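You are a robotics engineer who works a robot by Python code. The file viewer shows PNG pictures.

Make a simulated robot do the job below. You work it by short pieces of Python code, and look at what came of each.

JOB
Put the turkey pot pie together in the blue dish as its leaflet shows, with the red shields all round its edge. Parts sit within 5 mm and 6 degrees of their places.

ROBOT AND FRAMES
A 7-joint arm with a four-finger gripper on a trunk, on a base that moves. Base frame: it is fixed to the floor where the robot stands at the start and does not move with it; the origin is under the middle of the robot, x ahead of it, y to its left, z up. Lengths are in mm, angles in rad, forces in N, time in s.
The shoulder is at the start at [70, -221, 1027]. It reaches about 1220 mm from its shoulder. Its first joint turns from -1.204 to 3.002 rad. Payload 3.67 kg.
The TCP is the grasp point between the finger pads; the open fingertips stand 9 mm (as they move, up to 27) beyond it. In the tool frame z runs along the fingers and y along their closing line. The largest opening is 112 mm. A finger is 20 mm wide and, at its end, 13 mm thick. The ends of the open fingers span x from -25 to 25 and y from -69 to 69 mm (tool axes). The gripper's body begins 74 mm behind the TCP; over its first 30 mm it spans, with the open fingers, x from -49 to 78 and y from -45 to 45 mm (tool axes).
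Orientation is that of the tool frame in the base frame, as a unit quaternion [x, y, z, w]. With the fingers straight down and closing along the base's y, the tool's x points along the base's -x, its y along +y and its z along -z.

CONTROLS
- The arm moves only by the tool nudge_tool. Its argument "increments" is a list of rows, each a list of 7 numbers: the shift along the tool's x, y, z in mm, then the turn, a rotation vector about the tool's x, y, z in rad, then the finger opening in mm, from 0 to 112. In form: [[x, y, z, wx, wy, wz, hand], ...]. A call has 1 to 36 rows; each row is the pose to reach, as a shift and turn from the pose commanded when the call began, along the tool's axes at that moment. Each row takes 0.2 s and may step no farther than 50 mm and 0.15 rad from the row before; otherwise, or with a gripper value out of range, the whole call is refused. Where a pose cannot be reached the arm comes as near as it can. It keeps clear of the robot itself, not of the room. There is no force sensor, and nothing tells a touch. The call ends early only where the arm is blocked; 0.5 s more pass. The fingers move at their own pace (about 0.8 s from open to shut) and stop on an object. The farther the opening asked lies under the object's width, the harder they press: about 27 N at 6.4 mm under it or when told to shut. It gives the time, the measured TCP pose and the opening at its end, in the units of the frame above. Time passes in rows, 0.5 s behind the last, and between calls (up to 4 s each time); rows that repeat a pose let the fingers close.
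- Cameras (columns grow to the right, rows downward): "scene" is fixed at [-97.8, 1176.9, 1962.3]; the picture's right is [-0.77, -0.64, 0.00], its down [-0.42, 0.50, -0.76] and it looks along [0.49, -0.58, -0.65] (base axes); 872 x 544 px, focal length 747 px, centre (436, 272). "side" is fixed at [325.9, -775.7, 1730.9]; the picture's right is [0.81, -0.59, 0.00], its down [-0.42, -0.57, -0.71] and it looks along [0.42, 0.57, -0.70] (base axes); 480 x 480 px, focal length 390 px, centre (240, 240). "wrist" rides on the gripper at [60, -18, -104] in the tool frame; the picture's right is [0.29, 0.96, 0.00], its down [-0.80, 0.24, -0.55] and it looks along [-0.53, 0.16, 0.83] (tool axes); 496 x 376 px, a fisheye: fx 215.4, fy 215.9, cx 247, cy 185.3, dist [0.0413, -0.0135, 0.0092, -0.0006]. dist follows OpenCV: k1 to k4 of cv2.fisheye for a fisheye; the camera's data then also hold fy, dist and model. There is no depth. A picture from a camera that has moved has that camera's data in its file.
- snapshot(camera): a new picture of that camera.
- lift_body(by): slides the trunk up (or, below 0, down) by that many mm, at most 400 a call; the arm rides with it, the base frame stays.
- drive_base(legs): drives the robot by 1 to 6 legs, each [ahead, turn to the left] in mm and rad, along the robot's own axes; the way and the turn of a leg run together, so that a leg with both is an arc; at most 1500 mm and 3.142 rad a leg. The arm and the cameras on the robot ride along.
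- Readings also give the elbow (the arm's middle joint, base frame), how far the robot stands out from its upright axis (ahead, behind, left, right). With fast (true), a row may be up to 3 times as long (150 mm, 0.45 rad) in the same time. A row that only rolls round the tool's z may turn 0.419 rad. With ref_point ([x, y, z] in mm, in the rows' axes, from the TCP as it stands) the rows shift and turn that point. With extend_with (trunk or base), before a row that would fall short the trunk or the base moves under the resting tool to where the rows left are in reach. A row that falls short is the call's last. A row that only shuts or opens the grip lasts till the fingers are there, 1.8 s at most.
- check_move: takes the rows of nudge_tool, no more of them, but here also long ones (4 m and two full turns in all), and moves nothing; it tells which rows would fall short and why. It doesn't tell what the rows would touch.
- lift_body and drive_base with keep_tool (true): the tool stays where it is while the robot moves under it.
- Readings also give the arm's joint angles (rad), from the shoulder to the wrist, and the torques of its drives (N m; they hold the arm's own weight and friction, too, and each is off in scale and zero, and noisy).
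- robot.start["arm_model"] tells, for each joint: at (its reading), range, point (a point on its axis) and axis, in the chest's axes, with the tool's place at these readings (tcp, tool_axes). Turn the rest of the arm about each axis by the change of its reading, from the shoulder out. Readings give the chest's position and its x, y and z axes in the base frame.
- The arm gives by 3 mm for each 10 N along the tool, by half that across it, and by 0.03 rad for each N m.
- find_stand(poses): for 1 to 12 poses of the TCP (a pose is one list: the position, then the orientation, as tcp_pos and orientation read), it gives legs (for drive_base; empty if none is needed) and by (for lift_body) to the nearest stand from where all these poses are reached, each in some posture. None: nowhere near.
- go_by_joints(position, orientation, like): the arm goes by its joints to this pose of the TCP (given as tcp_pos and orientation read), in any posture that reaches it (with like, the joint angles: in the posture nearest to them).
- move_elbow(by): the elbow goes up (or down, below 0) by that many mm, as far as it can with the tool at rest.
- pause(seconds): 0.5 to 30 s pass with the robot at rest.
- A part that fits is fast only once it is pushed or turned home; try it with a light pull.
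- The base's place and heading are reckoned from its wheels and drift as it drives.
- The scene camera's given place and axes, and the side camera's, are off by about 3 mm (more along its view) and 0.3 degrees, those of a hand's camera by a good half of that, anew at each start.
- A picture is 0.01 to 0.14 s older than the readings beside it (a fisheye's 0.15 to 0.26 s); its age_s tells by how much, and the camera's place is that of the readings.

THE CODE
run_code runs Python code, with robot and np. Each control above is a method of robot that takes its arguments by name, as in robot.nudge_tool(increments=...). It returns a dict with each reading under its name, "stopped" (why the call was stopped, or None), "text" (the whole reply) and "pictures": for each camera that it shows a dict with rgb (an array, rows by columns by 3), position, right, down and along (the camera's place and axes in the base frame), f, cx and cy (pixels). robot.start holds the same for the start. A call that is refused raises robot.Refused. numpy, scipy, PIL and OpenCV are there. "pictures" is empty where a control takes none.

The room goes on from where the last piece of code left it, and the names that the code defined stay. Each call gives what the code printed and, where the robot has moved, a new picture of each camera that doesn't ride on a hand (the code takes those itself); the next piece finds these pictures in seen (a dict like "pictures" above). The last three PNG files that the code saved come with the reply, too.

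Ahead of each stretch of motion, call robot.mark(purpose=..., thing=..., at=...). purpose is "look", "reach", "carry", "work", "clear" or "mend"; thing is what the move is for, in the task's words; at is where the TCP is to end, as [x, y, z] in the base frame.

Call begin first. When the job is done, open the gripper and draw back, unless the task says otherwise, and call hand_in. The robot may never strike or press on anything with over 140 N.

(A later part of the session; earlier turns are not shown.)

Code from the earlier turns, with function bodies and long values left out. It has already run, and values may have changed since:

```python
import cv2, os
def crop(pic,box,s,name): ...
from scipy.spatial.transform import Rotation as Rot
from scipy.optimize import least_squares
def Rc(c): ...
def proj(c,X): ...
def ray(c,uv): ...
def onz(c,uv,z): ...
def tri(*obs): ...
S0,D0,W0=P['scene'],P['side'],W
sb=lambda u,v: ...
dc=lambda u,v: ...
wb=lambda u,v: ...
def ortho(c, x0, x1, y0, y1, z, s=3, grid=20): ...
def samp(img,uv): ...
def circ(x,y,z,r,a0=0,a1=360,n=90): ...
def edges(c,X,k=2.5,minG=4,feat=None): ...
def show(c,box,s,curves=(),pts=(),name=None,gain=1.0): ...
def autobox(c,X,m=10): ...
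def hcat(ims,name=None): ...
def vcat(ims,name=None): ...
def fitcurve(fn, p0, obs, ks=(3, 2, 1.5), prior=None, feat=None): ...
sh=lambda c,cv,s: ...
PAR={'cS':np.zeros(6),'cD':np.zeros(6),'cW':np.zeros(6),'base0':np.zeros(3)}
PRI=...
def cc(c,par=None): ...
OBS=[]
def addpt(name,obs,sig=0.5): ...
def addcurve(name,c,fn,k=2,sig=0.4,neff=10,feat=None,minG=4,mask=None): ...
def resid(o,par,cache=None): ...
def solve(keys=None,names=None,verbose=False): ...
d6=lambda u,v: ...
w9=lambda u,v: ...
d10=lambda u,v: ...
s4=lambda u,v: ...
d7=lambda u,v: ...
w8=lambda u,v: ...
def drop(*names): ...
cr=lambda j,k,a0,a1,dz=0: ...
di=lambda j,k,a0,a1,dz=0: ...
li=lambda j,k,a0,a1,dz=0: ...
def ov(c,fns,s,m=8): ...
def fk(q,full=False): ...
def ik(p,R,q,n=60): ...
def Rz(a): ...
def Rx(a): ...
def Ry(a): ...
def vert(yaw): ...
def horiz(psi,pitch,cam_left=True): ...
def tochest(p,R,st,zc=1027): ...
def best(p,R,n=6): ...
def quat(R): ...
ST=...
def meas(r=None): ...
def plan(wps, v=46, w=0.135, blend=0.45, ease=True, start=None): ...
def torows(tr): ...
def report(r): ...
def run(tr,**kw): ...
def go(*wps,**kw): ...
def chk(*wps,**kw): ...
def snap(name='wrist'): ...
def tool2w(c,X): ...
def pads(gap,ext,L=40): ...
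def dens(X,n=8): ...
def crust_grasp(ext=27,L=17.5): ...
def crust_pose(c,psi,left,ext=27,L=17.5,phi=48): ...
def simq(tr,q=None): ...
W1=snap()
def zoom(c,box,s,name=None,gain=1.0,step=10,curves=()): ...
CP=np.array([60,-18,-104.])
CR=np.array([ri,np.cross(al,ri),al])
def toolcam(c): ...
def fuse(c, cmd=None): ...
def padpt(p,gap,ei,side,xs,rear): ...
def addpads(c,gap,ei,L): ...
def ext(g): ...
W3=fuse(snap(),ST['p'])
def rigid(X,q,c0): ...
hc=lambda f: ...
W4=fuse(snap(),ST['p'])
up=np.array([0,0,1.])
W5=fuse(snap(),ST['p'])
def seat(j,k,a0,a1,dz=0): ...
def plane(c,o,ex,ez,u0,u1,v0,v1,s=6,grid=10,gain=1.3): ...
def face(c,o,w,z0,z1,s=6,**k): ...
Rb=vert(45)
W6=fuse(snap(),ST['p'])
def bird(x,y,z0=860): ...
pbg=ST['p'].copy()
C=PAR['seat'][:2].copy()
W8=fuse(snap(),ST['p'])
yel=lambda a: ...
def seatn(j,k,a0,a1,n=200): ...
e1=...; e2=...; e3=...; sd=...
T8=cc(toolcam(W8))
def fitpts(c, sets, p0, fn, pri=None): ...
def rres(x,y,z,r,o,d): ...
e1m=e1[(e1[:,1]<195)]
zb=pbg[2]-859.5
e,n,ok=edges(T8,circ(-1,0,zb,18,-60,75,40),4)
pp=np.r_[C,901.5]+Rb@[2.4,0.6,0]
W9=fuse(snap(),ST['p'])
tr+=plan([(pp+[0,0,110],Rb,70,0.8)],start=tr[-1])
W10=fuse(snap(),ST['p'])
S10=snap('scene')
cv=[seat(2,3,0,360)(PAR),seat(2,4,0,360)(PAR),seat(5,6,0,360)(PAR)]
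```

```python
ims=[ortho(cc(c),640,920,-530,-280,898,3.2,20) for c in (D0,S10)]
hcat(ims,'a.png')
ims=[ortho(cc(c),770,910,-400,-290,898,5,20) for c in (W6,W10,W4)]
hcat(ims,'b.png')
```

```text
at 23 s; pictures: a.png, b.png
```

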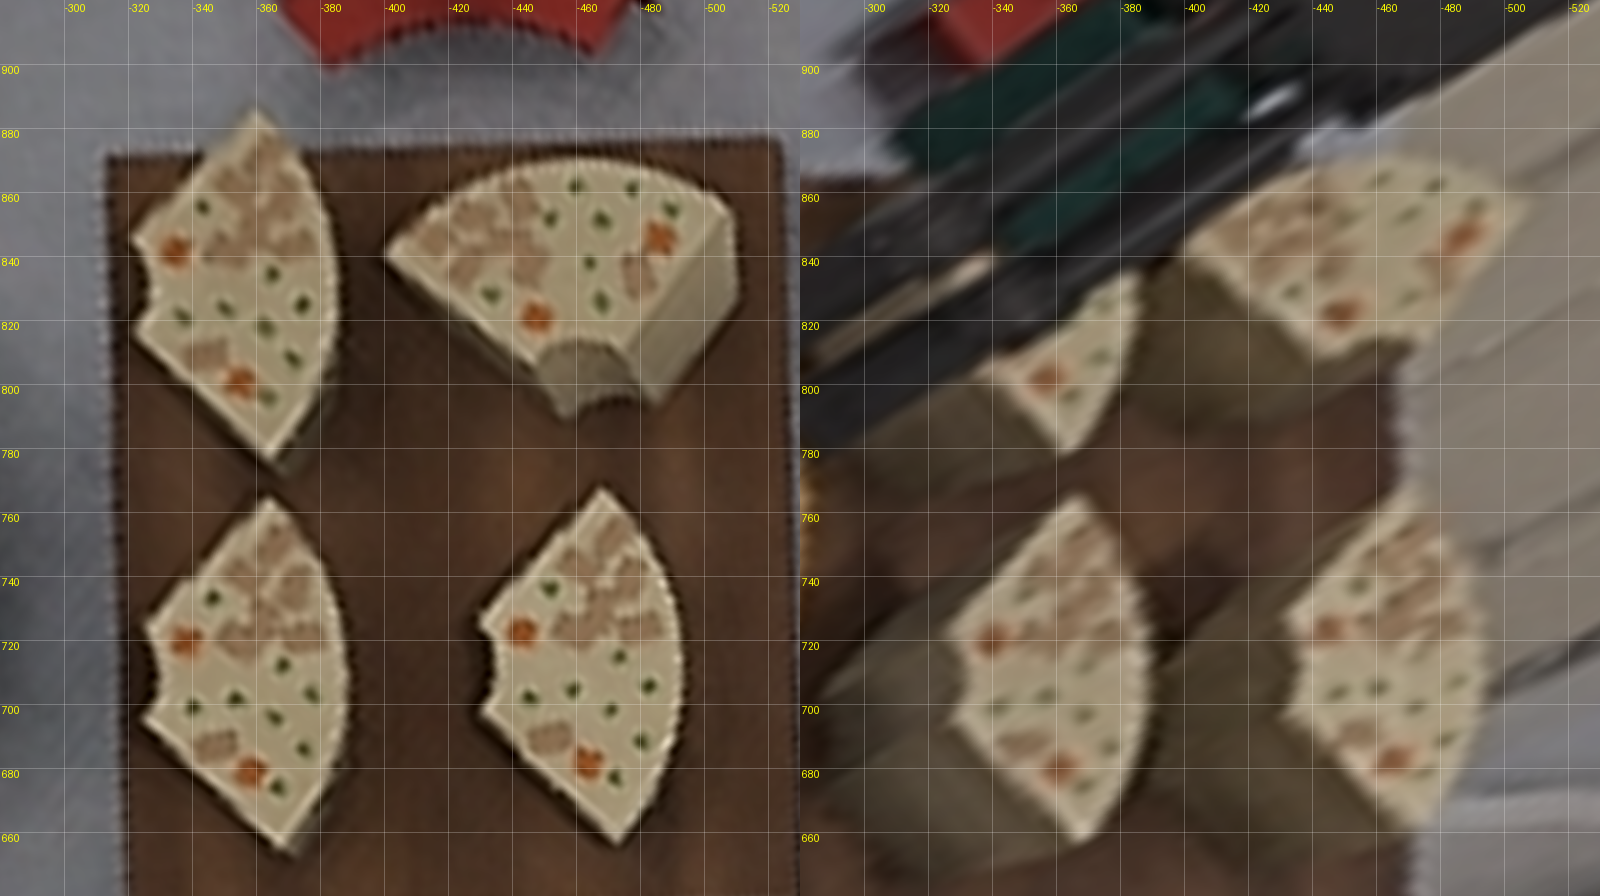

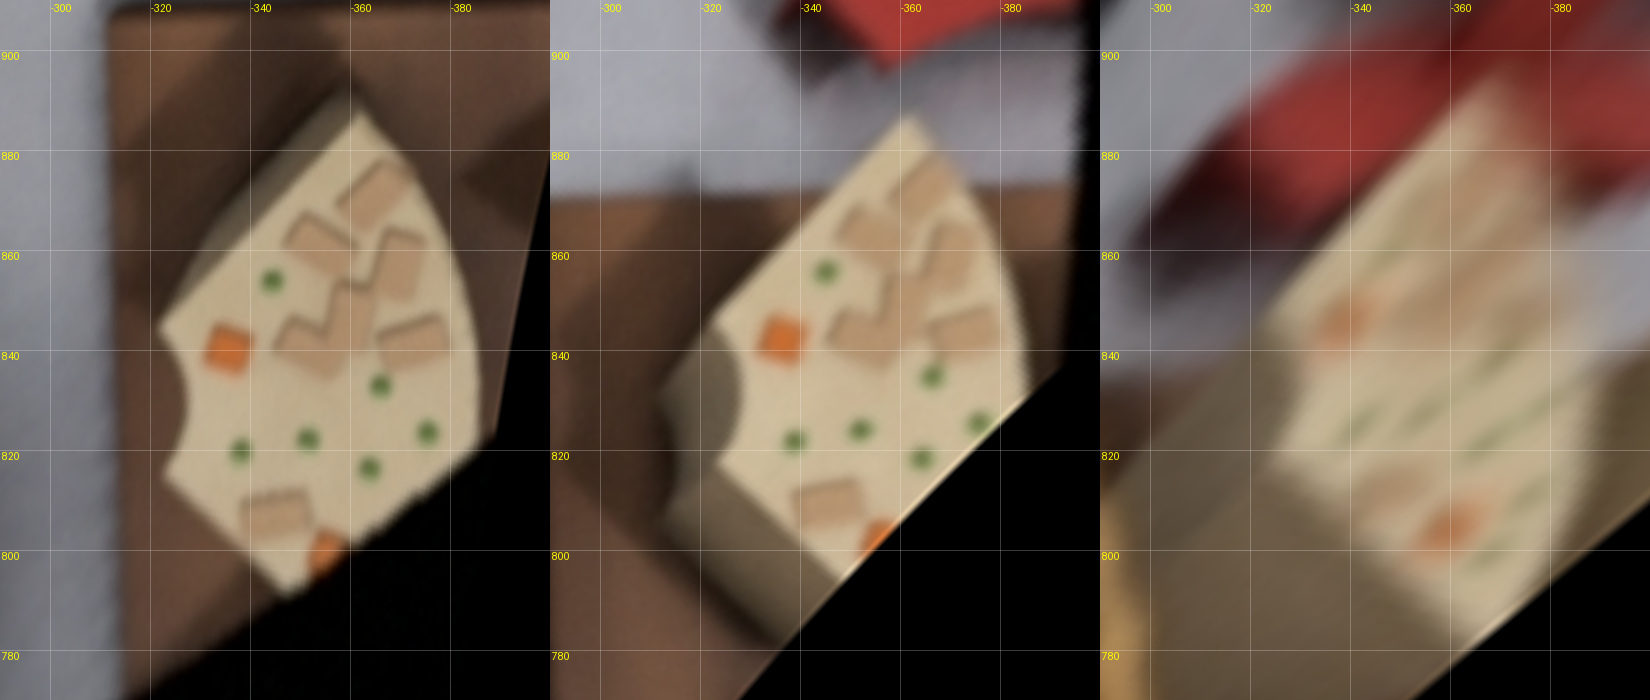

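```python
def loc(pose,X):
    X=np.atleast_2d(X); R=Rz(pose[3])
    if len(pose)>4: R=Rot.from_rotvec([pose[4],pose[5],0]).as_matrix()@R
    return X@R.T+pose[:3]
PAR['fs']=np.array([22.4,80.8,1.75]); PAR['fz']=np.array([898.,0.8]); PRI['fz']=(np.array([898.,0.8]),np.array([20,.5]))
PAR['f0']=np.array([829.5,-305.2,-88.2]);PAR['f1']=np.array([710,-308,-91.]);PAR['f2']=np.array([712.5,-412,-91.]);PAR['f3']=np.array([791,-463,7.])
fpose=lambda p,k:np.array([p[k][0],p[k][1],p['fz'][0],p[k][2]]) if len(p[k])==3 else p[k]
pw=np.array([[854,-344.5],[833,-366],[823.5,-375.5],[822,-351.7],[819.8,-338.2],[816.3,-364],[806.5,-371.8],[794.8,-363.6]])
PAR['peas']=((np.c_[pw,np.zeros(8)]-[829.5,-305.2,0])@Rz(-88.2))[:,:2].ravel()
def peas(k): return lambda p:loc(fpose(p,k),np.c_[p['peas'].reshape(-1,2),np.full(8,p['fz'][1])])
def fedge(k,which,t0=0.08,t1=0.92,dz=0):
    def fn(p):
        ri,ro,g=p['fs']; ai=45-np.degrees(np.arcsin(g/ri)); ao=45-np.degrees(np.arcsin(g/ro)); t=np.linspace(t0,t1,24)
        pol=lambda r,a:np.c_[r*np.cos(np.radians(a)),r*np.sin(np.radians(a)),np.full(np.size(a),float(dz))]
        if which=='o': X=pol(ro,-ao+2*ao*t)
        elif which=='i': X=pol(ri,-ai+2*ai*t)
        else:
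            s=1 if which=='+' else -1; a,b=pol(ri,s*ai),pol(ro,s*ao); X=a+(b-a)*t[:,None]
        return loc(fpose(p,k),X)
    return fn
def foutline(k,dz=0): return np.vstack([fedge(k,'o',0,1,dz)(PAR),fedge(k,'+',1,0,dz)(PAR),fedge(k,'i',1,0,dz)(PAR),fedge(k,'-',0,1,dz)(PAR)])
def findpeas(c,X,rad=None):
    k=cc(c); uv=proj(k,X); im=c['rgb'].astype(float); out=[];ok=[]
    for x,(u,v) in zip(X,uv):
        sc=k['f']/np.linalg.norm(x-k['position']); r=max(2.0,4.5*sc) if rad is None else rad*sc; good=True
        for it in range(4):
            n=int(r+2); u0,v0=int(u),int(v)
            if u0-n<0 or v0-n<0 or u0+n>=im.shape[1] or v0+n>=im.shape[0]: good=False;break
            pa=im[v0-n:v0+n+1,u0-n:u0+n+1]; U,V=np.meshgrid(np.arange(u0-n,u0+n+1)+.5,np.arange(v0-n,v0+n+1)+.5); m=np.hypot(U-u,V-v)<=r
            bg=np.percentile(pa[m],80,axis=0); dk=(bg[0]-pa[...,0]); w=np.clip(dk-0.3*dk[m].max(),0,None)*m*(pa[...,1]>pa[...,0]*0.92)
            if w.sum()<1 or bg[0]<70 or dk[m].max()<15 or bg[0]<bg[1]: good=False;break
            u,v=(w*U).sum()/w.sum(),(w*V).sum()/w.sum(); r=max(1.8,4.5*sc)
        out.append((u,v)); ok.append(good)
    return np.array(out),np.array(ok)
def addpeas(k,c,idx=None,sig=0.25,rad=None):
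    fn=peas(k); uv,ok=findpeas(c,fn(PAR),rad)
    if idx is not None: ok&=np.isin(np.arange(8),idx)
    OBS[:]=[o for o in OBS if not(o[0]==k+'p' and o[1] is c)]
    if ok.any(): OBS.append((k+'p',c,(lambda p:fn(p)[ok]),uv[ok],None,1/sig))
    return uv[ok]
for it in range(2):
    for k in ('f0','f1','f2','f3'):
        addpeas(k,D0,sig=.35)
        for e in 'o+-i': addcurve(k+e,D0,fedge(k,e),1.5,sig=.5,neff=4)
    for c,idx in ((W6,range(6)),(W10,[0,1,3,4,5])):
        addpeas('f0',c,idx)
        for e,t0,t1 in (('i',.1,.9),('+',.08,.92),('-',.05,.45),('o',.55,.92)): addcurve('f0'+e,c,fedge('f0',e,t0,t1),2,neff=4,sig=.5)
    for k in ('f1','f2'):
        for e in 'o+-': addcurve(k+e,S0,fedge(k,e),1.5,sig=.5,neff=4)
    if it==0:
        addpt('A',[(W10,(304/3,266/3))],.7); addpt('knob',[(W10,(295/3,650/3))],.6); addpt('cb3',[(W10,(739/3,662/3))],.7); addpt('cb1',[(W10,(1074/3,514/3))],.8)
    addcurve('se_i',W10,seatn(2,4,125,305),3,neff=20); addcurve('se_o',W10,seatn(2,3,125,305),3,feat=yel,neff=20); addcurve('se_o2',W10,seatn(2,3,25,70),3,feat=yel,neff=6)
    sd=solve()
for k in ['cS','cD','cW',W6['jit'],W8['jit'],W10['jit'],'crust','dish','seat','A','B','cb1','fs','fz','f0','f1','f2','f3']: print(k,PAR[k],sd[k])
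cv=[foutline(k) for k in ('f0','f1','f2','f3')]
hcat([show(cc(D0),(240,270,355,370),8,cv,pts=proj(cc(D0),np.vstack([peas(k)(PAR) for k in ('f0','f1','f2','f3')]))),show(cc(W6),(360,0,470,90),7,cv[:1],pts=proj(cc(W6),peas('f0')(PAR)))],'a.png')
```

```text
cS [ 0.073  1.682 -1.796  0.004 -0.001 -0.002] [2.386 2.385 3.474 0.001 0.001 0.002]
cD [ 0.938  0.417  4.579  0.003 -0.002  0.003] [2.131 2.178 2.129 0.002 0.002 0.002]
cW [ 0.59  -0.893 -0.695  0.003 -0.001 -0.001] [0.21  0.413 0.752 0.002 0.001 0.001]
j6 [-0.356 -0.646  1.423  0.     0.001  0.001] [0.65  0.588 0.567 0.001 0.001 0.001]
j8 [-0.768  1.389 -2.947  0.    -0.    -0.   ] [0.484 0.457 0.426 0.001 0.001 0.001]
j10 [ 0.698  0.466  0.013  0.     0.001 -0.   ] [0.504 0.474 0.429 0.001 0.001 0.001]
crust [732.711  75.14  911.46   97.998  88.194 871.947  69.113 867.94   72.497] [0.619 0.578 0.737 0.187 0.168 1.113 0.563 1.198 0.742]
dish [ 749.839 -168.993  904.687  100.692   91.679  864.      73.   ] [0.671 0.593 0.779 0.556 0.267 2.    2.   ]
seat [ 751.229 -167.967  909.81    -0.002    0.   ] [0.531 0.497 0.713 0.002 0.002]
A [ 891.962 -295.426  863.962] [0.835 0.76  1.058]
B [ 644.79  -303.142  865.403] [1.382 1.438 2.056]
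cb1 [641.377 -21.433 864.217] [0.746 0.776 0.984]
fs [22.033 80.068  1.584] [2.209 2.208 1.661]
fz [898.148   0.274] [0.792 0.206]
f0 [ 830.944 -305.406  -88.458] [0.713 2.402 0.371]
f1 [ 708.403 -308.792  -87.9  ] [1.099 2.432 0.785]
f2 [ 712.276 -413.822  -88.506] [0.997 2.444 0.649]
f3 [ 792.755 -463.114    8.213] [2.464 1.182 0.808]
at 23 s; pictures: a.png
```

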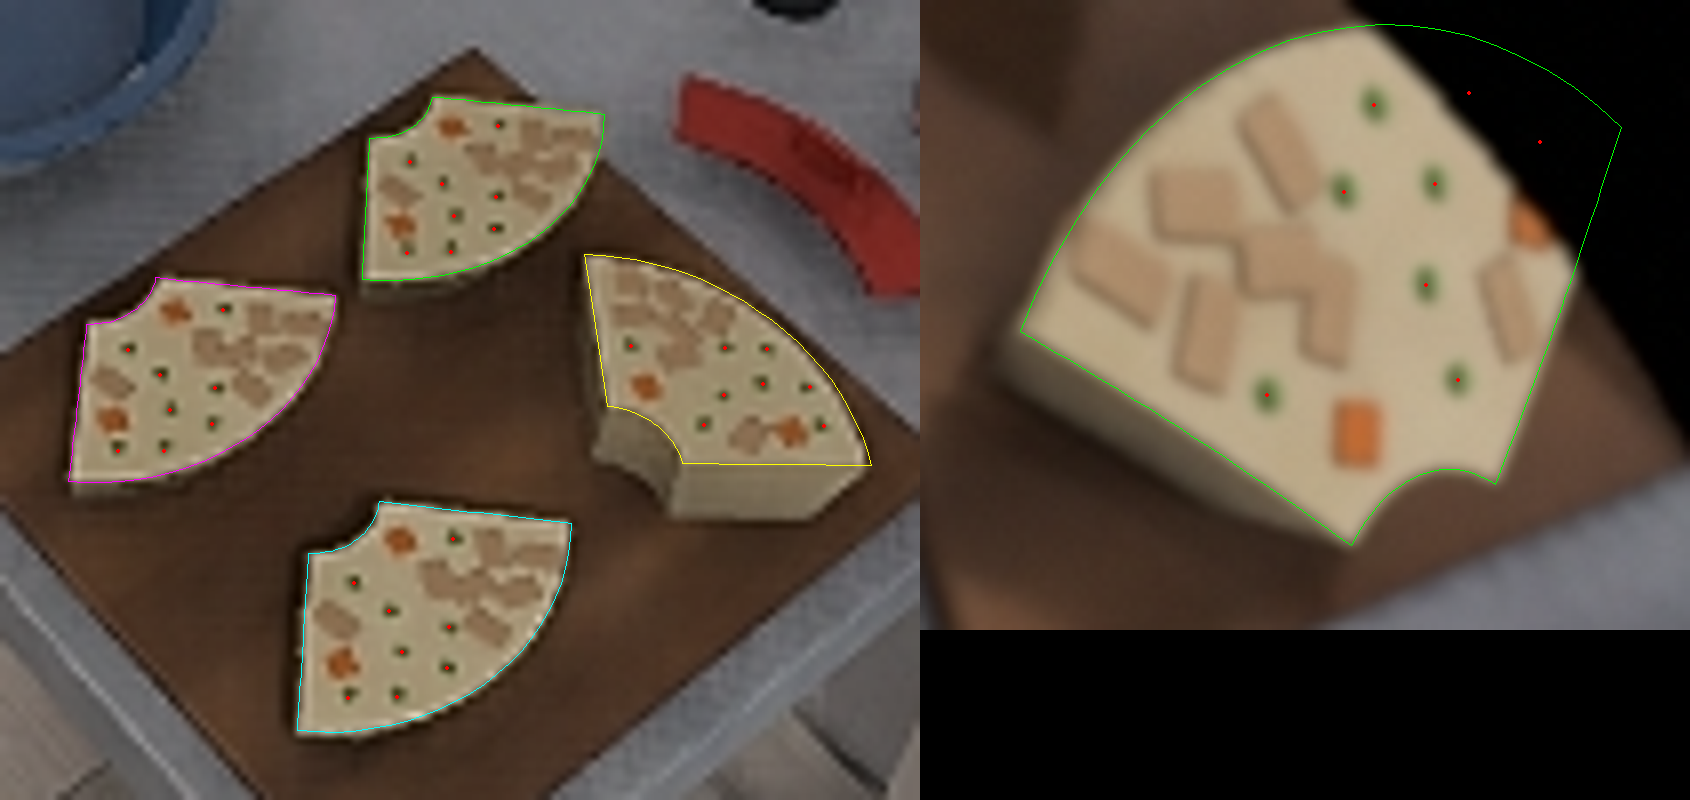

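```python
import time
r=robot.snapshot(camera='wrist'); print({k:v for k,v in r.items() if k!='pictures'})
Wb=r['pictures']['wrist']; print(Wb['position'],W10['raw'][0],Wb['age_s'],W10['age_s'])
def flow(a,b,pts):
    ga,gb=[cv2.cvtColor(x['rgb'],cv2.COLOR_RGB2GRAY) for x in(a,b)]
    p=np.float32(pts).reshape(-1,1,2); q,st,_=cv2.calcOpticalFlowPyrLK(ga,gb,p,None,winSize=(25,25),maxLevel=1); return (q-p).reshape(-1,2)
print(flow(W10,Wb,[(101,88),(98,216),(246,221),(93,39),(245,135),(245,30),(330,80)]))
```

```text
{'stopped': None, 'text': 'taken', 'taken': ''}
[ 720.1 -223.3 1115.9] [ 720.1 -223.3 1115.9] 0.174 0.174
[[-0.072  0.287]
 [-0.066  0.076]
 [-0.433  0.08 ]
 [-0.051 -0.083]
 [ 0.001  0.01 ]
 [-0.075 -0.031]
 [ 0.092  0.059]]
at 23 s; pictures: none, as the robot has not moved
```

```python
def rimfit(c,Ri=88,Ro=97.8,a0=118,a1=305):
    e1,n,ok1=edges(cc(c),seatn(2,4,a0,a1)(PAR),6); e2,n,ok2=edges(cc(c),seatn(2,3,a0,a1)(PAR),7,feat=yel)
    e1=e1[ok1&(e1[:,1]>5)]; e2=e2[ok2&(e2[:,1]>5)]
    k=dict(c); k.pop('jit'); k=cc(k)
    return fitpts(k,[e1,e2],np.array([751,-168,909,88.]),lambda p,o,d,i:rres(p[0],p[1],p[2],[p[3],Ro][i],o,d)),e1,e2
for Ro in (95,96.5,98):
    for c in (W9,W8,W10): print(Ro,c['tcp'][0],rimfit(c,Ro=Ro)[0])
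_,e1,e2=rimfit(W9)
show(cc(W9),(0,0,496,300),3,[seat(2,3,0,360)(PAR),seat(2,4,0,360)(PAR),seat(5,6,0,360)(PAR)],pts=np.vstack([e1,e2]),name='a.png')
```

```text
95 [ 748.73  -168.312  902.213] (array([ 749.922, -167.986,  913.451,   86.125]), np.float64(1.2300923467186933))
95 [ 750.919 -168.01   936.301] (array([ 749.807, -168.962,  910.458,   85.825]), np.float64(1.0677746580890743))
95 [ 748.307 -169.183 1011.492] (array([ 750.478, -170.532,  916.37 ,   85.188]), np.float64(1.1638886437718163))
96.5 [ 748.73  -168.312  902.213] (array([ 750.424, -167.096,  911.987,   87.485]), np.float64(1.2496584347721291))
96.5 [ 750.919 -168.01   936.301] (array([ 750.274, -168.091,  908.409,   87.18 ]), np.float64(1.084638632237416))
96.5 [ 748.307 -169.183 1011.492] (array([ 750.989, -169.667,  913.226,   86.533]), np.float64(1.182272471367618))
98 [ 748.73  -168.312  902.213] (array([ 750.927, -166.206,  910.522,   88.845]), np.float64(1.26922548096487))
98 [ 750.919 -168.01   936.301] (array([ 750.741, -167.221,  906.359,   88.535]), np.float64(1.1015025411048396))
98 [ 748.307 -169.183 1011.492] (array([ 751.5  , -168.801,  910.081,   87.878]), np.float64(1.2006562597042163))
at 23 s; pictures: a.png
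```

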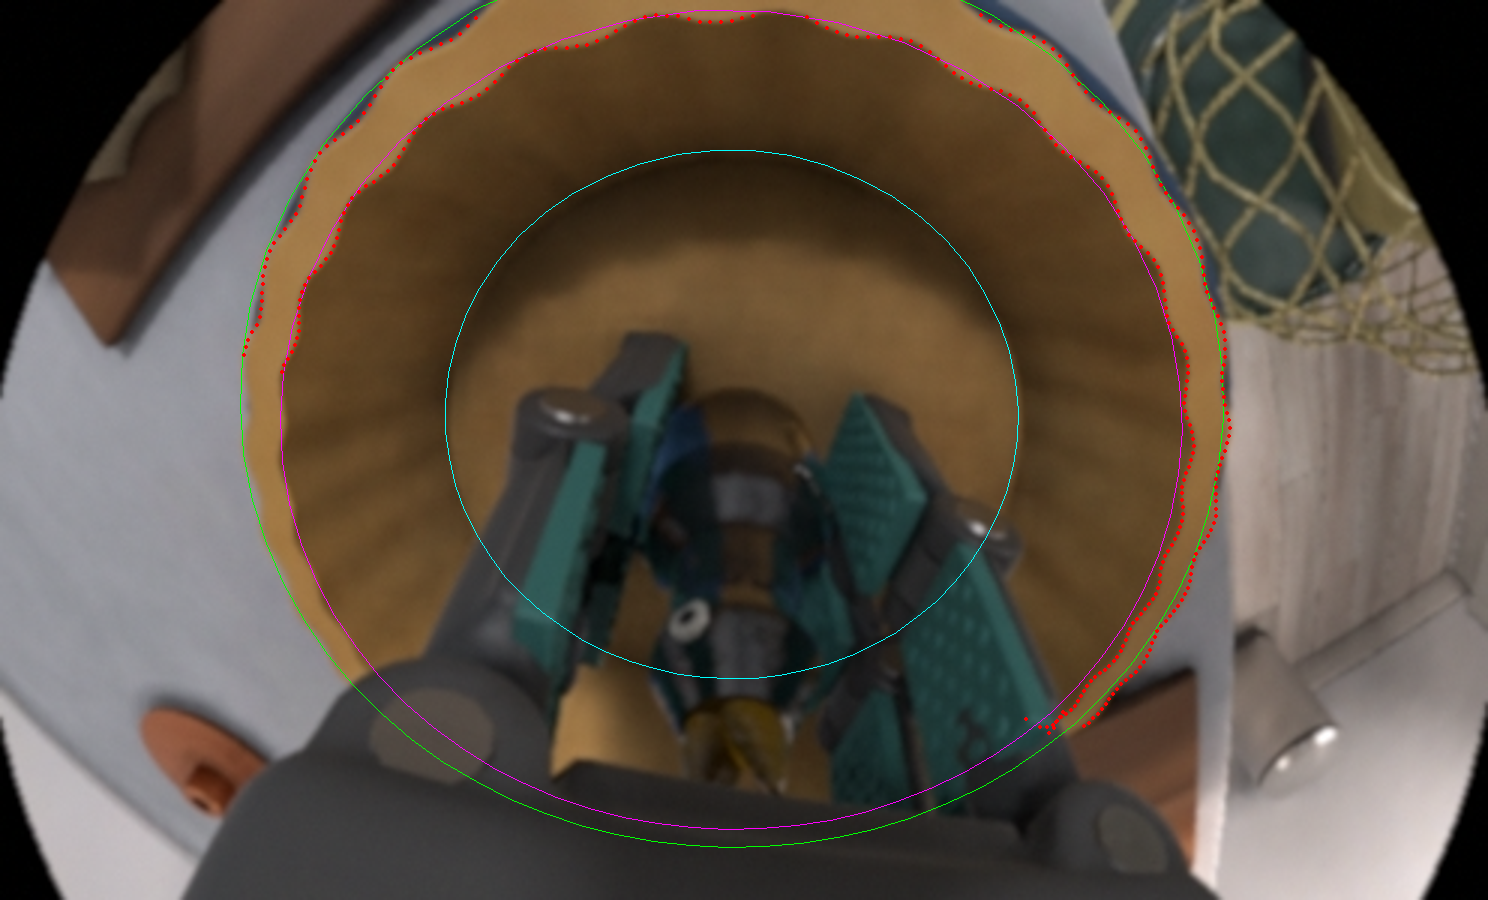

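```python
for c,s in ((W8,5),(W6,2),(W5,2),(W1,2),(W3,2)): PRI[c['jit']]=(np.zeros(6),np.array([s,s,s,.003,.003,.003]))
addcurve('se_i',W9,seatn(2,4,125,295),6,neff=20,mask=lambda e:e[:,1]>4); addcurve('se_o',W9,seatn(2,3,125,295),6,feat=yel,neff=20,mask=lambda e:e[:,1]>4)
sd=solve()
for k in ['cW','crust','dish','seat','A','cb1','fs','fz','f3']: print(k,PAR[k],sd[k])
def wsnap():
    time.sleep(0.7); return fuse(snap(),ST['p'])
def fgrasp(pose,side,yaw_hint,u0=27,d=10):
    ri,ro,g=PAR['fs']; au=pose[3]+side*45; u=Rz(au)[:,0]; v=Rz(pose[3]-side*45)[:,0]; va=np.sqrt(ro**2-u0**2)
    p=np.array(pose[:3])+u*(u0+24.7)+v*(g+va)/2+up*(ext(va-g-1.5)-d)
    yaw=au+180*np.round((yaw_hint-au)/180); return p,yaw
pg,yw=fgrasp(fpose(PAR,'f3'),-1,-37); print(pg,yw)
robot.mark(purpose='reach',thing='filling piece 1',at=list(map(float,pg)))
w=[(pg+[-8,40,75],vert(yw+12),88),(pg+[0,0,35],vert(yw),90,0.8)]
chk(*w,(pg,vert(yw),90),(pg+[0,0,80],vert(yw),90),([800,-130,990],vert(1.5),90),([800,-130,930],vert(1.5),90))
go(*w)
W11=wsnap()
show(cc(W11),(0,0,496,376),3,[foutline(k) for k in ('f0','f1','f2','f3')],name='a.png')
```

```text
cW [ 0.484 -1.197  0.082  0.003 -0.001 -0.   ] [0.233 0.427 0.795 0.002 0.002 0.001]
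crust [732.874  75.268 910.8    97.895  88.269 871.331  69.048 867.356  72.602] [0.704 0.669 0.93  0.219 0.199 1.258 0.567 1.326 0.753]
dish [ 750.071 -168.664  904.041  100.651   91.63   864.      73.   ] [0.735 0.651 0.955 0.57  0.284 2.    2.   ]
seat [ 751.33  -167.607  909.731   -0.002    0.001] [0.593 0.557 0.885 0.002 0.002]
A [ 892.259 -294.96   863.645] [0.961 0.855 1.215]
cb1 [641.4   -21.193 864.106] [0.782 0.83  1.134]
fs [22.063 80.076  1.611] [2.215 2.216 1.665]
fz [897.64    0.258] [0.972 0.207]
f3 [ 793.14  -462.633    8.25 ] [2.5   1.274 0.809]
[ 857.599 -462.718  909.999] -36.749620698470125
24 rows: every row is in reach
t 25.6 stopped None tcp [ 857.9 -462.7  944.8] err [ 0.3  0.  -0.2] [0.18 0.18 0.02] gap 89.8 
 q [2.318, 0.681, 0.503, 1.318, -0.864, -1.278, 0.857] tq [45.65, -13.91, 12.3, -7.37, -0.09, -0.18, 0.03] elbow [393.0, -534.2, 1283.6] chest [0.4, -0.8, 1025.2]
cam-cmd [1.3 1.5 1.4] read-cmd [ 0.3  0.  -0.2]
at 26 s; pictures: scene, side, a.png
```

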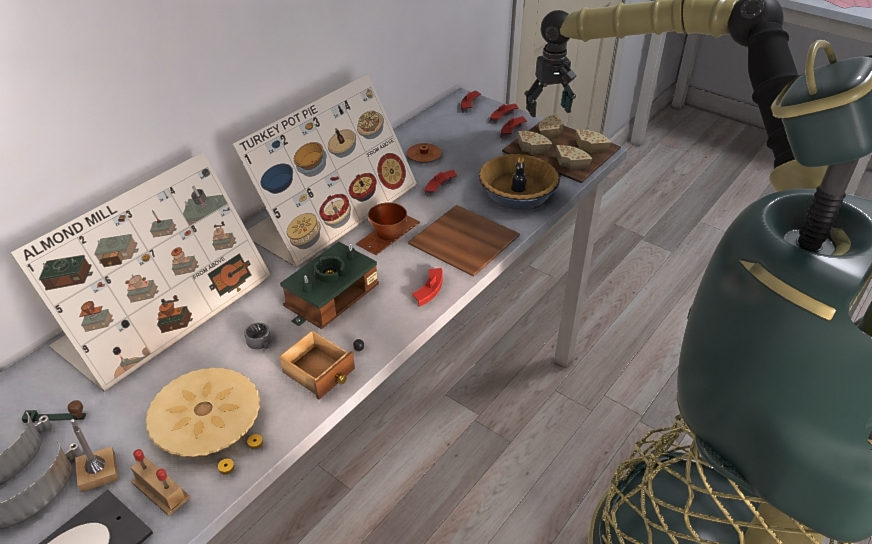

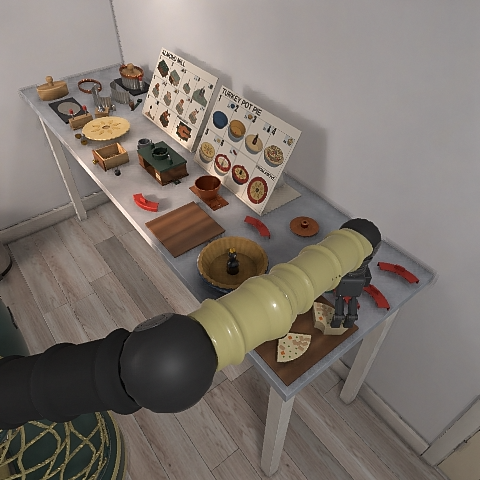

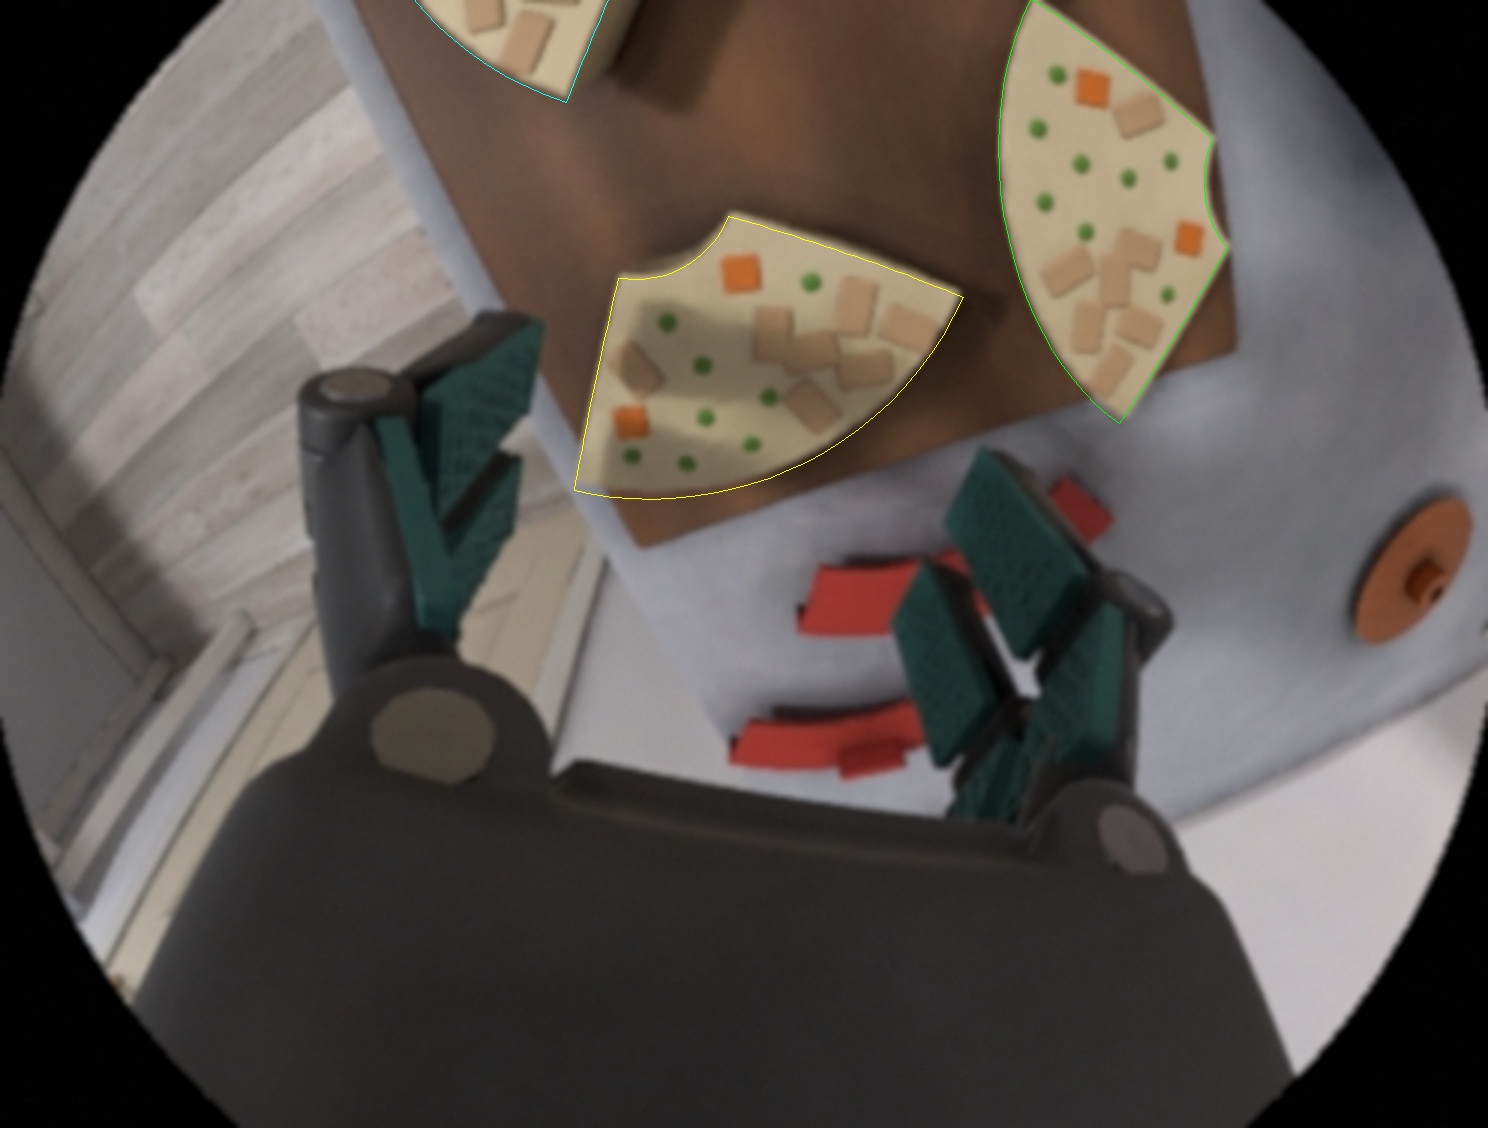

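```python
for it in range(2):
    for k in ('f0','f3'):
        addpeas(k,W11)
        for e in 'oi+-': addcurve(k+e,W11,fedge(k,e),2,neff=8,sig=.3)
    addcurve('f2o',W11,fedge('f2','o',.65,.95),2,neff=3); addcurve('f2+',W11,fedge('f2','+',.55,.95),2,neff=3)
    if it==0:
        addpt('A',[(W11,(1238/3,351/3))],.7); addpt('Dc',[(W11,(643/3,548/3)),(D0,d6(864,589))],.7)
        PAR['pad']=np.r_[PAR['pad'],18.]; PRI['pad']=(np.r_[PRI['pad'][0],18],np.r_[PRI['pad'][1],5])
        addpads(W11,89.8,7,[(-1,0,0,543/3,322/3),(1,0,0,985/3,447/3),(1,1,0,944/3,522/3),(1,2,0,922/3,565/3),(1,3,0,892/3,625/3)])
    sd=solve()
for k in ['cW',W11['jit'],'pad','seat','A','Dc','fs','fz','f0','f1','f2','f3']: print(k,PAR[k],sd[k])
print(ext(89.8))
def truetcp(c):
    k=cc(c); t=cc(toolcam(c)); R=Rc(k).T@Rc(t); return k['position']-R@t['position'],R
print('true-cmd',truetcp(W11)[0]-ST['p'])
pg,yw=fgrasp(fpose(PAR,'f3'),-1,-37,d=10.5); pg-=0.7*(truetcp(W11)[0]-ST['p']); print(pg,yw)
robot.mark(purpose='reach',thing='filling piece 1',at=list(map(float,pg)))
R=vert(yw); tr=plan([(pg,R,88,0.35)]); tr+=[(pg,R,80),(pg,R,58)]
run(tr)
W12=wsnap()
show(cc(W12),(100,20,420,280),4,[foutline(k) for k in ('f0','f3')],name='a.png')
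```

```text
cW [ 0.925 -1.424  0.132  0.006  0.002  0.001] [0.206 0.412 0.763 0.001 0.001 0.001]
j11 [0.317 0.18  0.303 0.002 0.003 0.002] [0.59  0.548 0.541 0.001 0.001 0.001]
pad [24.613  5.785  1.463 45.06   8.757 26.522  2.025 16.347] [0.199 0.169 0.558 0.478 0.605 0.756 0.465 0.79 ]
seat [ 751.488 -167.638  909.759   -0.002   -0.   ] [0.531 0.479 0.869 0.002 0.002]
A [ 892.749 -295.063  864.355] [0.822 0.698 1.144]
Dc [ 900.841 -513.503  863.593] [1.838 1.277 2.967]
fs [21.161 78.955  0.835] [0.665 0.683 0.506]
fz [897.581   0.639] [0.915 0.13 ]
f0 [ 831.226 -306.016  -88.151] [0.603 0.869 0.162]
f1 [ 707.988 -309.554  -87.421] [1.053 0.917 0.775]
f2 [ 712.257 -414.555  -88.577] [0.735 0.908 0.417]
f3 [ 793.627 -462.561    8.343] [0.94  0.619 0.155]
17.817221490356992
true-cmd [1.26  0.584 0.563]
[ 856.617 -463.742  909.132] -36.65748349356873
t 27.6 stopped None tcp [ 856.9 -464.   909.4] err [ 0.3 -0.3  0.3] [-0.22  0.07 -0.07] gap 71.7 
 q [2.285, 0.693, 0.497, 1.346, -0.89, -1.223, 0.874] tq [46.57, -14.07, 12.77, -7.3, 0.05, -0.09, -0.01] elbow [399.8, -539.5, 1273.6] chest [0.3, -0.8, 1027.6]
cam-cmd [0.2 0.6 0.8] read-cmd [ 0.3 -0.3  0.3]
at 28 s; pictures: scene, side, a.png
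```

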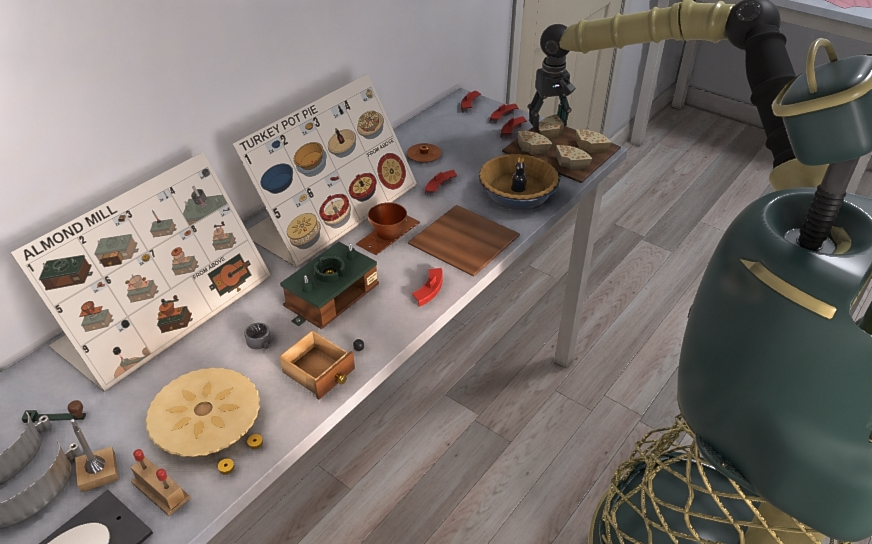

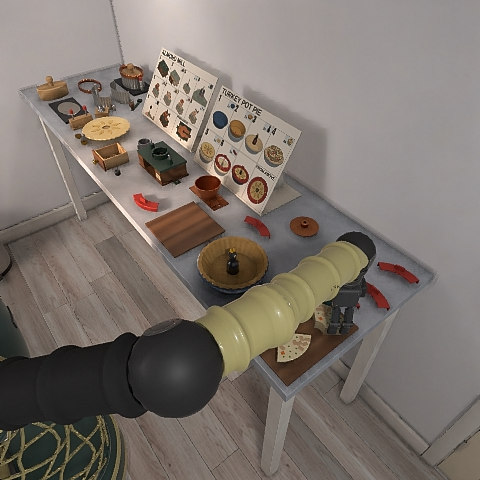

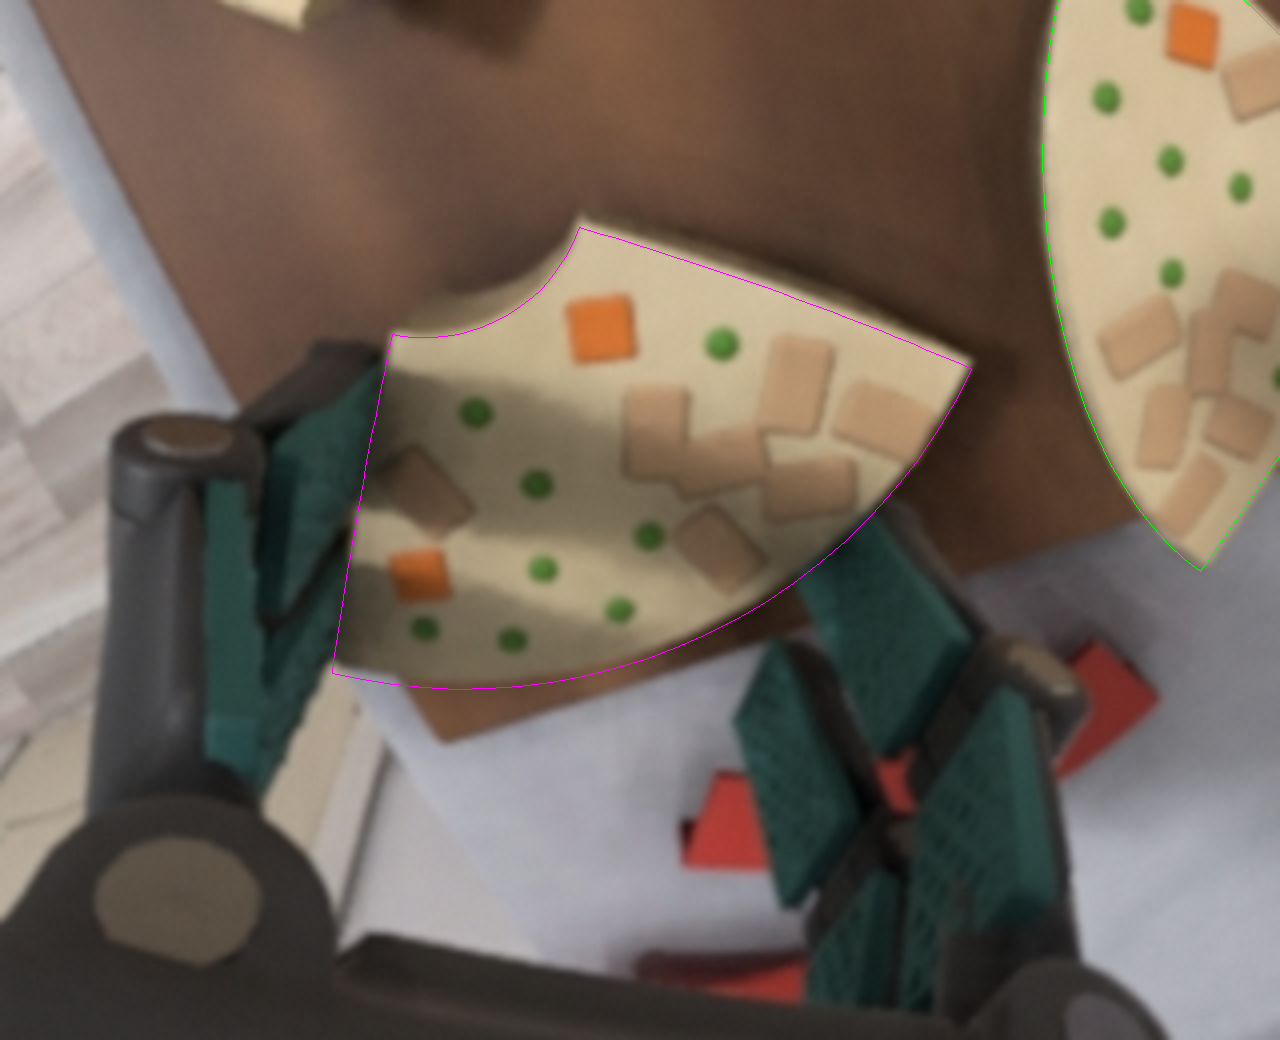

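```python
robot.mark(purpose='carry',thing='filling piece 1',at=[802.,-128.,935.])
go((pg+[0,0,45],R,58,0.4))
W13=wsnap()
def fit_held(c,name,guess,rad=7):
    # pose of a filling in the tool frame (flipped so that z is up)
    t=toolcam(c); FL=np.diag([-1.,1,-1]); t2=dict(t); t2.update(position=FL@CP,right=FL@CR[0],down=FL@CR[1],along=FL@CR[2])
    PAR[name]=np.array(guess,float); names=[name+'p']+[name+e for e in 'oi+-']
    uv=addpeas(name,t2,rad=rad); solve([name],names[:1])
    for it in range(2):
        uv=addpeas(name,t2)
        for e in 'oi+-': addcurve(name+e,t2,fedge(name,e),1.5,neff=6,sig=.4)
        sd=solve([name],names)
    pose=PAR[name].copy(); im=show(cc(t2),(100,20,420,280),3,[foutline(name)],pts=uv)
    print(name,'peas',len(uv),'pose',pose[:4],'tilt',np.degrees(pose[4:]),'+-',np.degrees(sd[name][4:]))
    OBS[:]=[o for o in OBS if o[0] not in names]; PAR.pop(name)
    return pose,im
def rel(pose,p,yaw): return np.r_[Rz(-yaw)@(pose[:3]-p),pose[3]-yaw,0,0]
g0=rel(fpose(PAR,'f3'),pg,yw); print(g0)
h12,i1=fit_held(W12,'h',g0); h13,i2=fit_held(W13,'h',h12); hcat([i1,i2],'a.png')
```

```text
t 28.9 stopped None tcp [ 855.8 -464.9  954. ] err [-0.8 -1.2 -0.1] [-0.14 -0.07 -0.07] gap 71.7 
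 q [2.327, 0.686, 0.51, 1.321, -0.874, -1.288, 0.862] tq [46.86, -14.91, 13.29, -7.61, 0.23, -0.22, -0.11] elbow [392.8, -536.9, 1286.1] chest [1.4, -0.2, 1026.6]
cam-cmd [ 1.1 -0.5  0.3] read-cmd [-0.8 -1.2 -0.1]
[-51.237 -36.66  -11.551  45.      0.      0.   ]
h peas 8 pose [-52.161 -37.113 -10.73   45.236] tilt [-1.245  0.637] +- [0.429 0.443]
h peas 8 pose [-52.112 -37.192 -10.469  45.332] tilt [-1.328  0.945] +- [0.44  0.452]
at 29 s; pictures: scene, side, a.png
```

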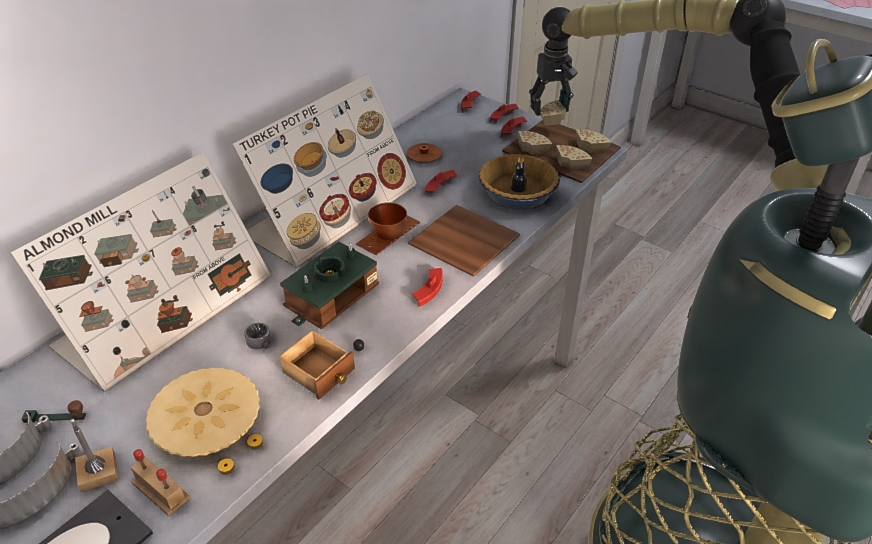

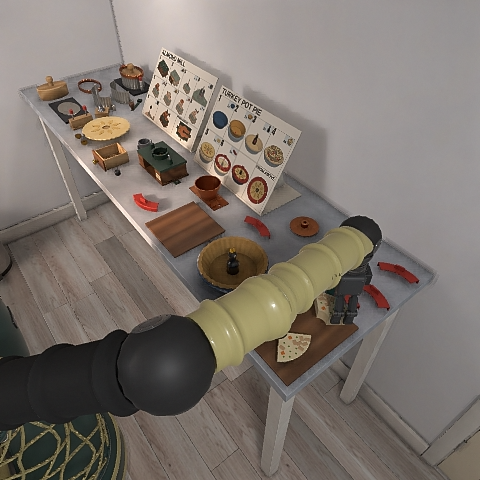

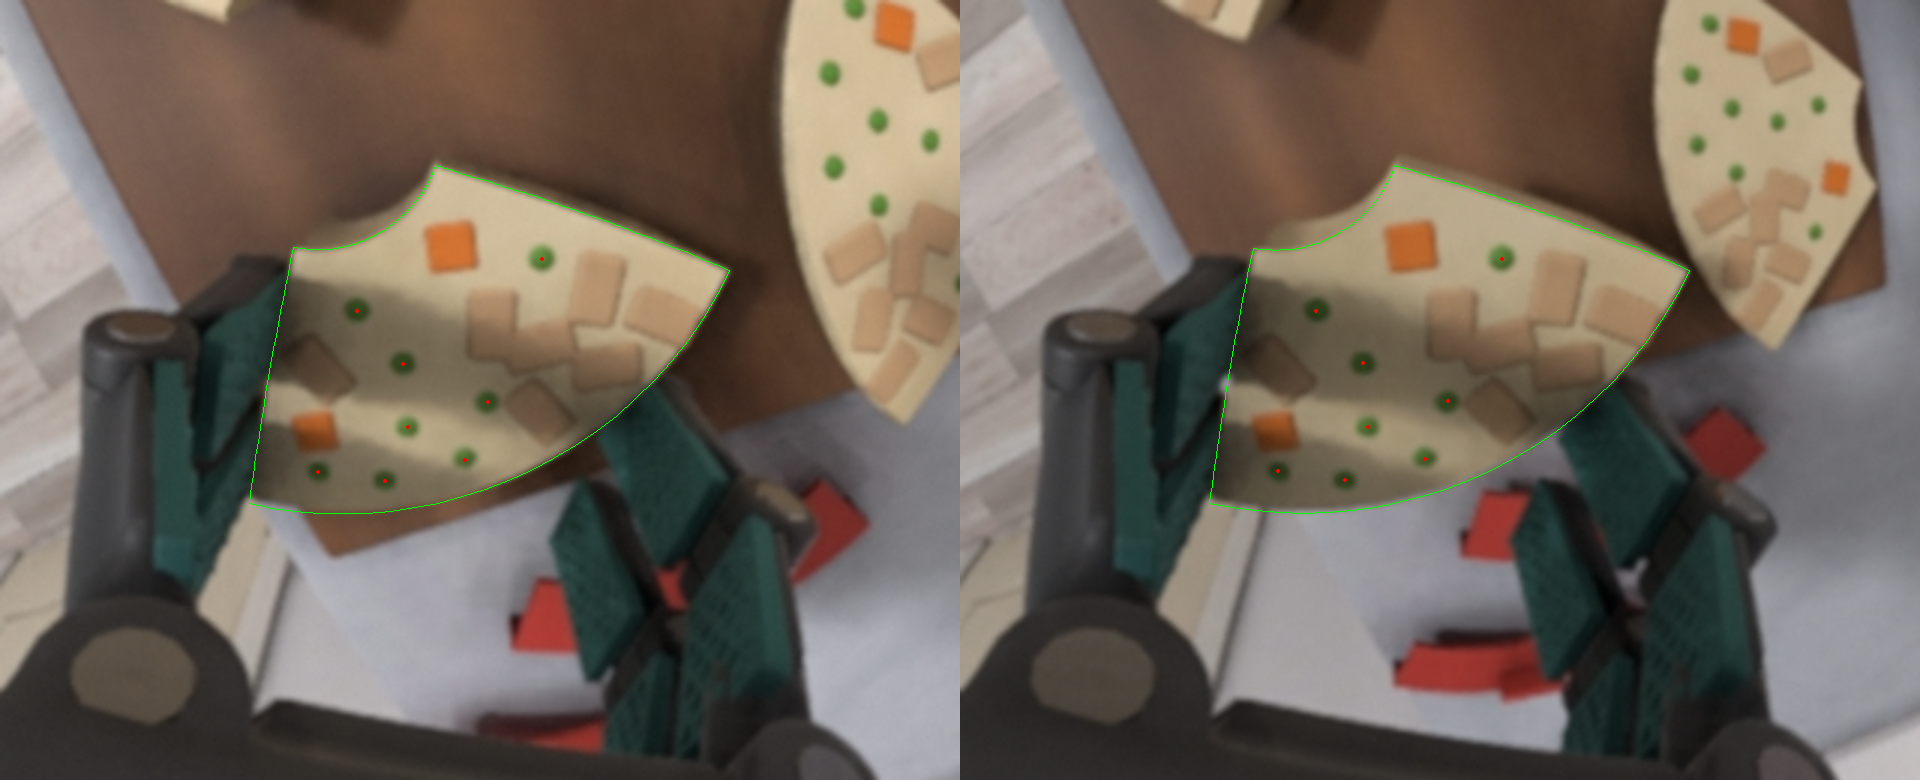

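```python
BIAS=np.array([0.6,0.3,0.6]); C=PAR['seat'][:2].copy()
def fplace(h,bis,yaw_hint,delta=1.2):
    yaw=bis-h[3]; yaw+=360*np.round((yaw_hint-yaw)/360)
    p=np.r_[C,0]+delta*Rz(bis)[:,0]-Rz(yaw)@[h[0],h[1],0]; p[2]=PAR['seat'][2]+1.8+21.8
    return p-BIAS,yaw
def halfway(a,b,u): return vert(a+(b-a)*u)
pp,yp=fplace(h13,46.5,1.5); e=Rz(46.5)[:,0]; print(pp,yp)
robot.mark(purpose='carry',thing='filling piece 1',at=list(map(float,pp)))
go((pg*[1,1,0]+[-5,50,1015],halfway(yw,yp,.25),58),(pp*[1,1,0]+5*e+[0,0,1015],vert(yp),58),(pp+3*e+[0,0,22],vert(yp),58,0.6),(pp,vert(yp),58,0.25))
W14=wsnap()
h14,i1=fit_held(W14,'h',h13)
def held_world(c,h):
    p,R=truetcp(c); M=R@np.diag([-1.,1,-1]); return lambda X:(loc(h,X))@M.T+p
PAR['o']=np.array([0,0,0,0,0,0.]); FO=foutline('o'); PAR.pop('o')
cv=[seat(2,3,0,360)(PAR),seat(2,4,0,360)(PAR),held_world(W14,h14)(FO)]
show(cc(W14),(0,0,496,376),3,cv+bird(*C,868.5)[1:],name='a.png')
print(held_world(W14,h14)([0,0,0]),C)
```

```text
[ 803.057 -128.822  932.759] 1.167786114379318
t 31.9 stopped None tcp [ 802.2 -129.   934.7] err [-0.9 -0.2  1.9] [ 0.23  0.12 -0.02] gap 71.7 
 q [2.285, 0.426, 0.737, 1.602, -0.878, -1.162, 0.726] tq [44.72, -2.85, 13.15, -5.66, 0.41, -0.07, 0.06] elbow [451.9, -412.7, 1325.5] chest [0.9, 0.1, 1026.9]
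cam-cmd [0.2 0.6 0.6] read-cmd [-0.9 -0.2  1.9]
h peas 8 pose [-51.992 -37.276 -10.954  45.38 ] tilt [-0.865  0.761] +- [0.421 0.437]
[[ 751.539 -166.949  923.014]] [ 751.488 -167.638]
at 32 s; pictures: scene, side, a.png
```

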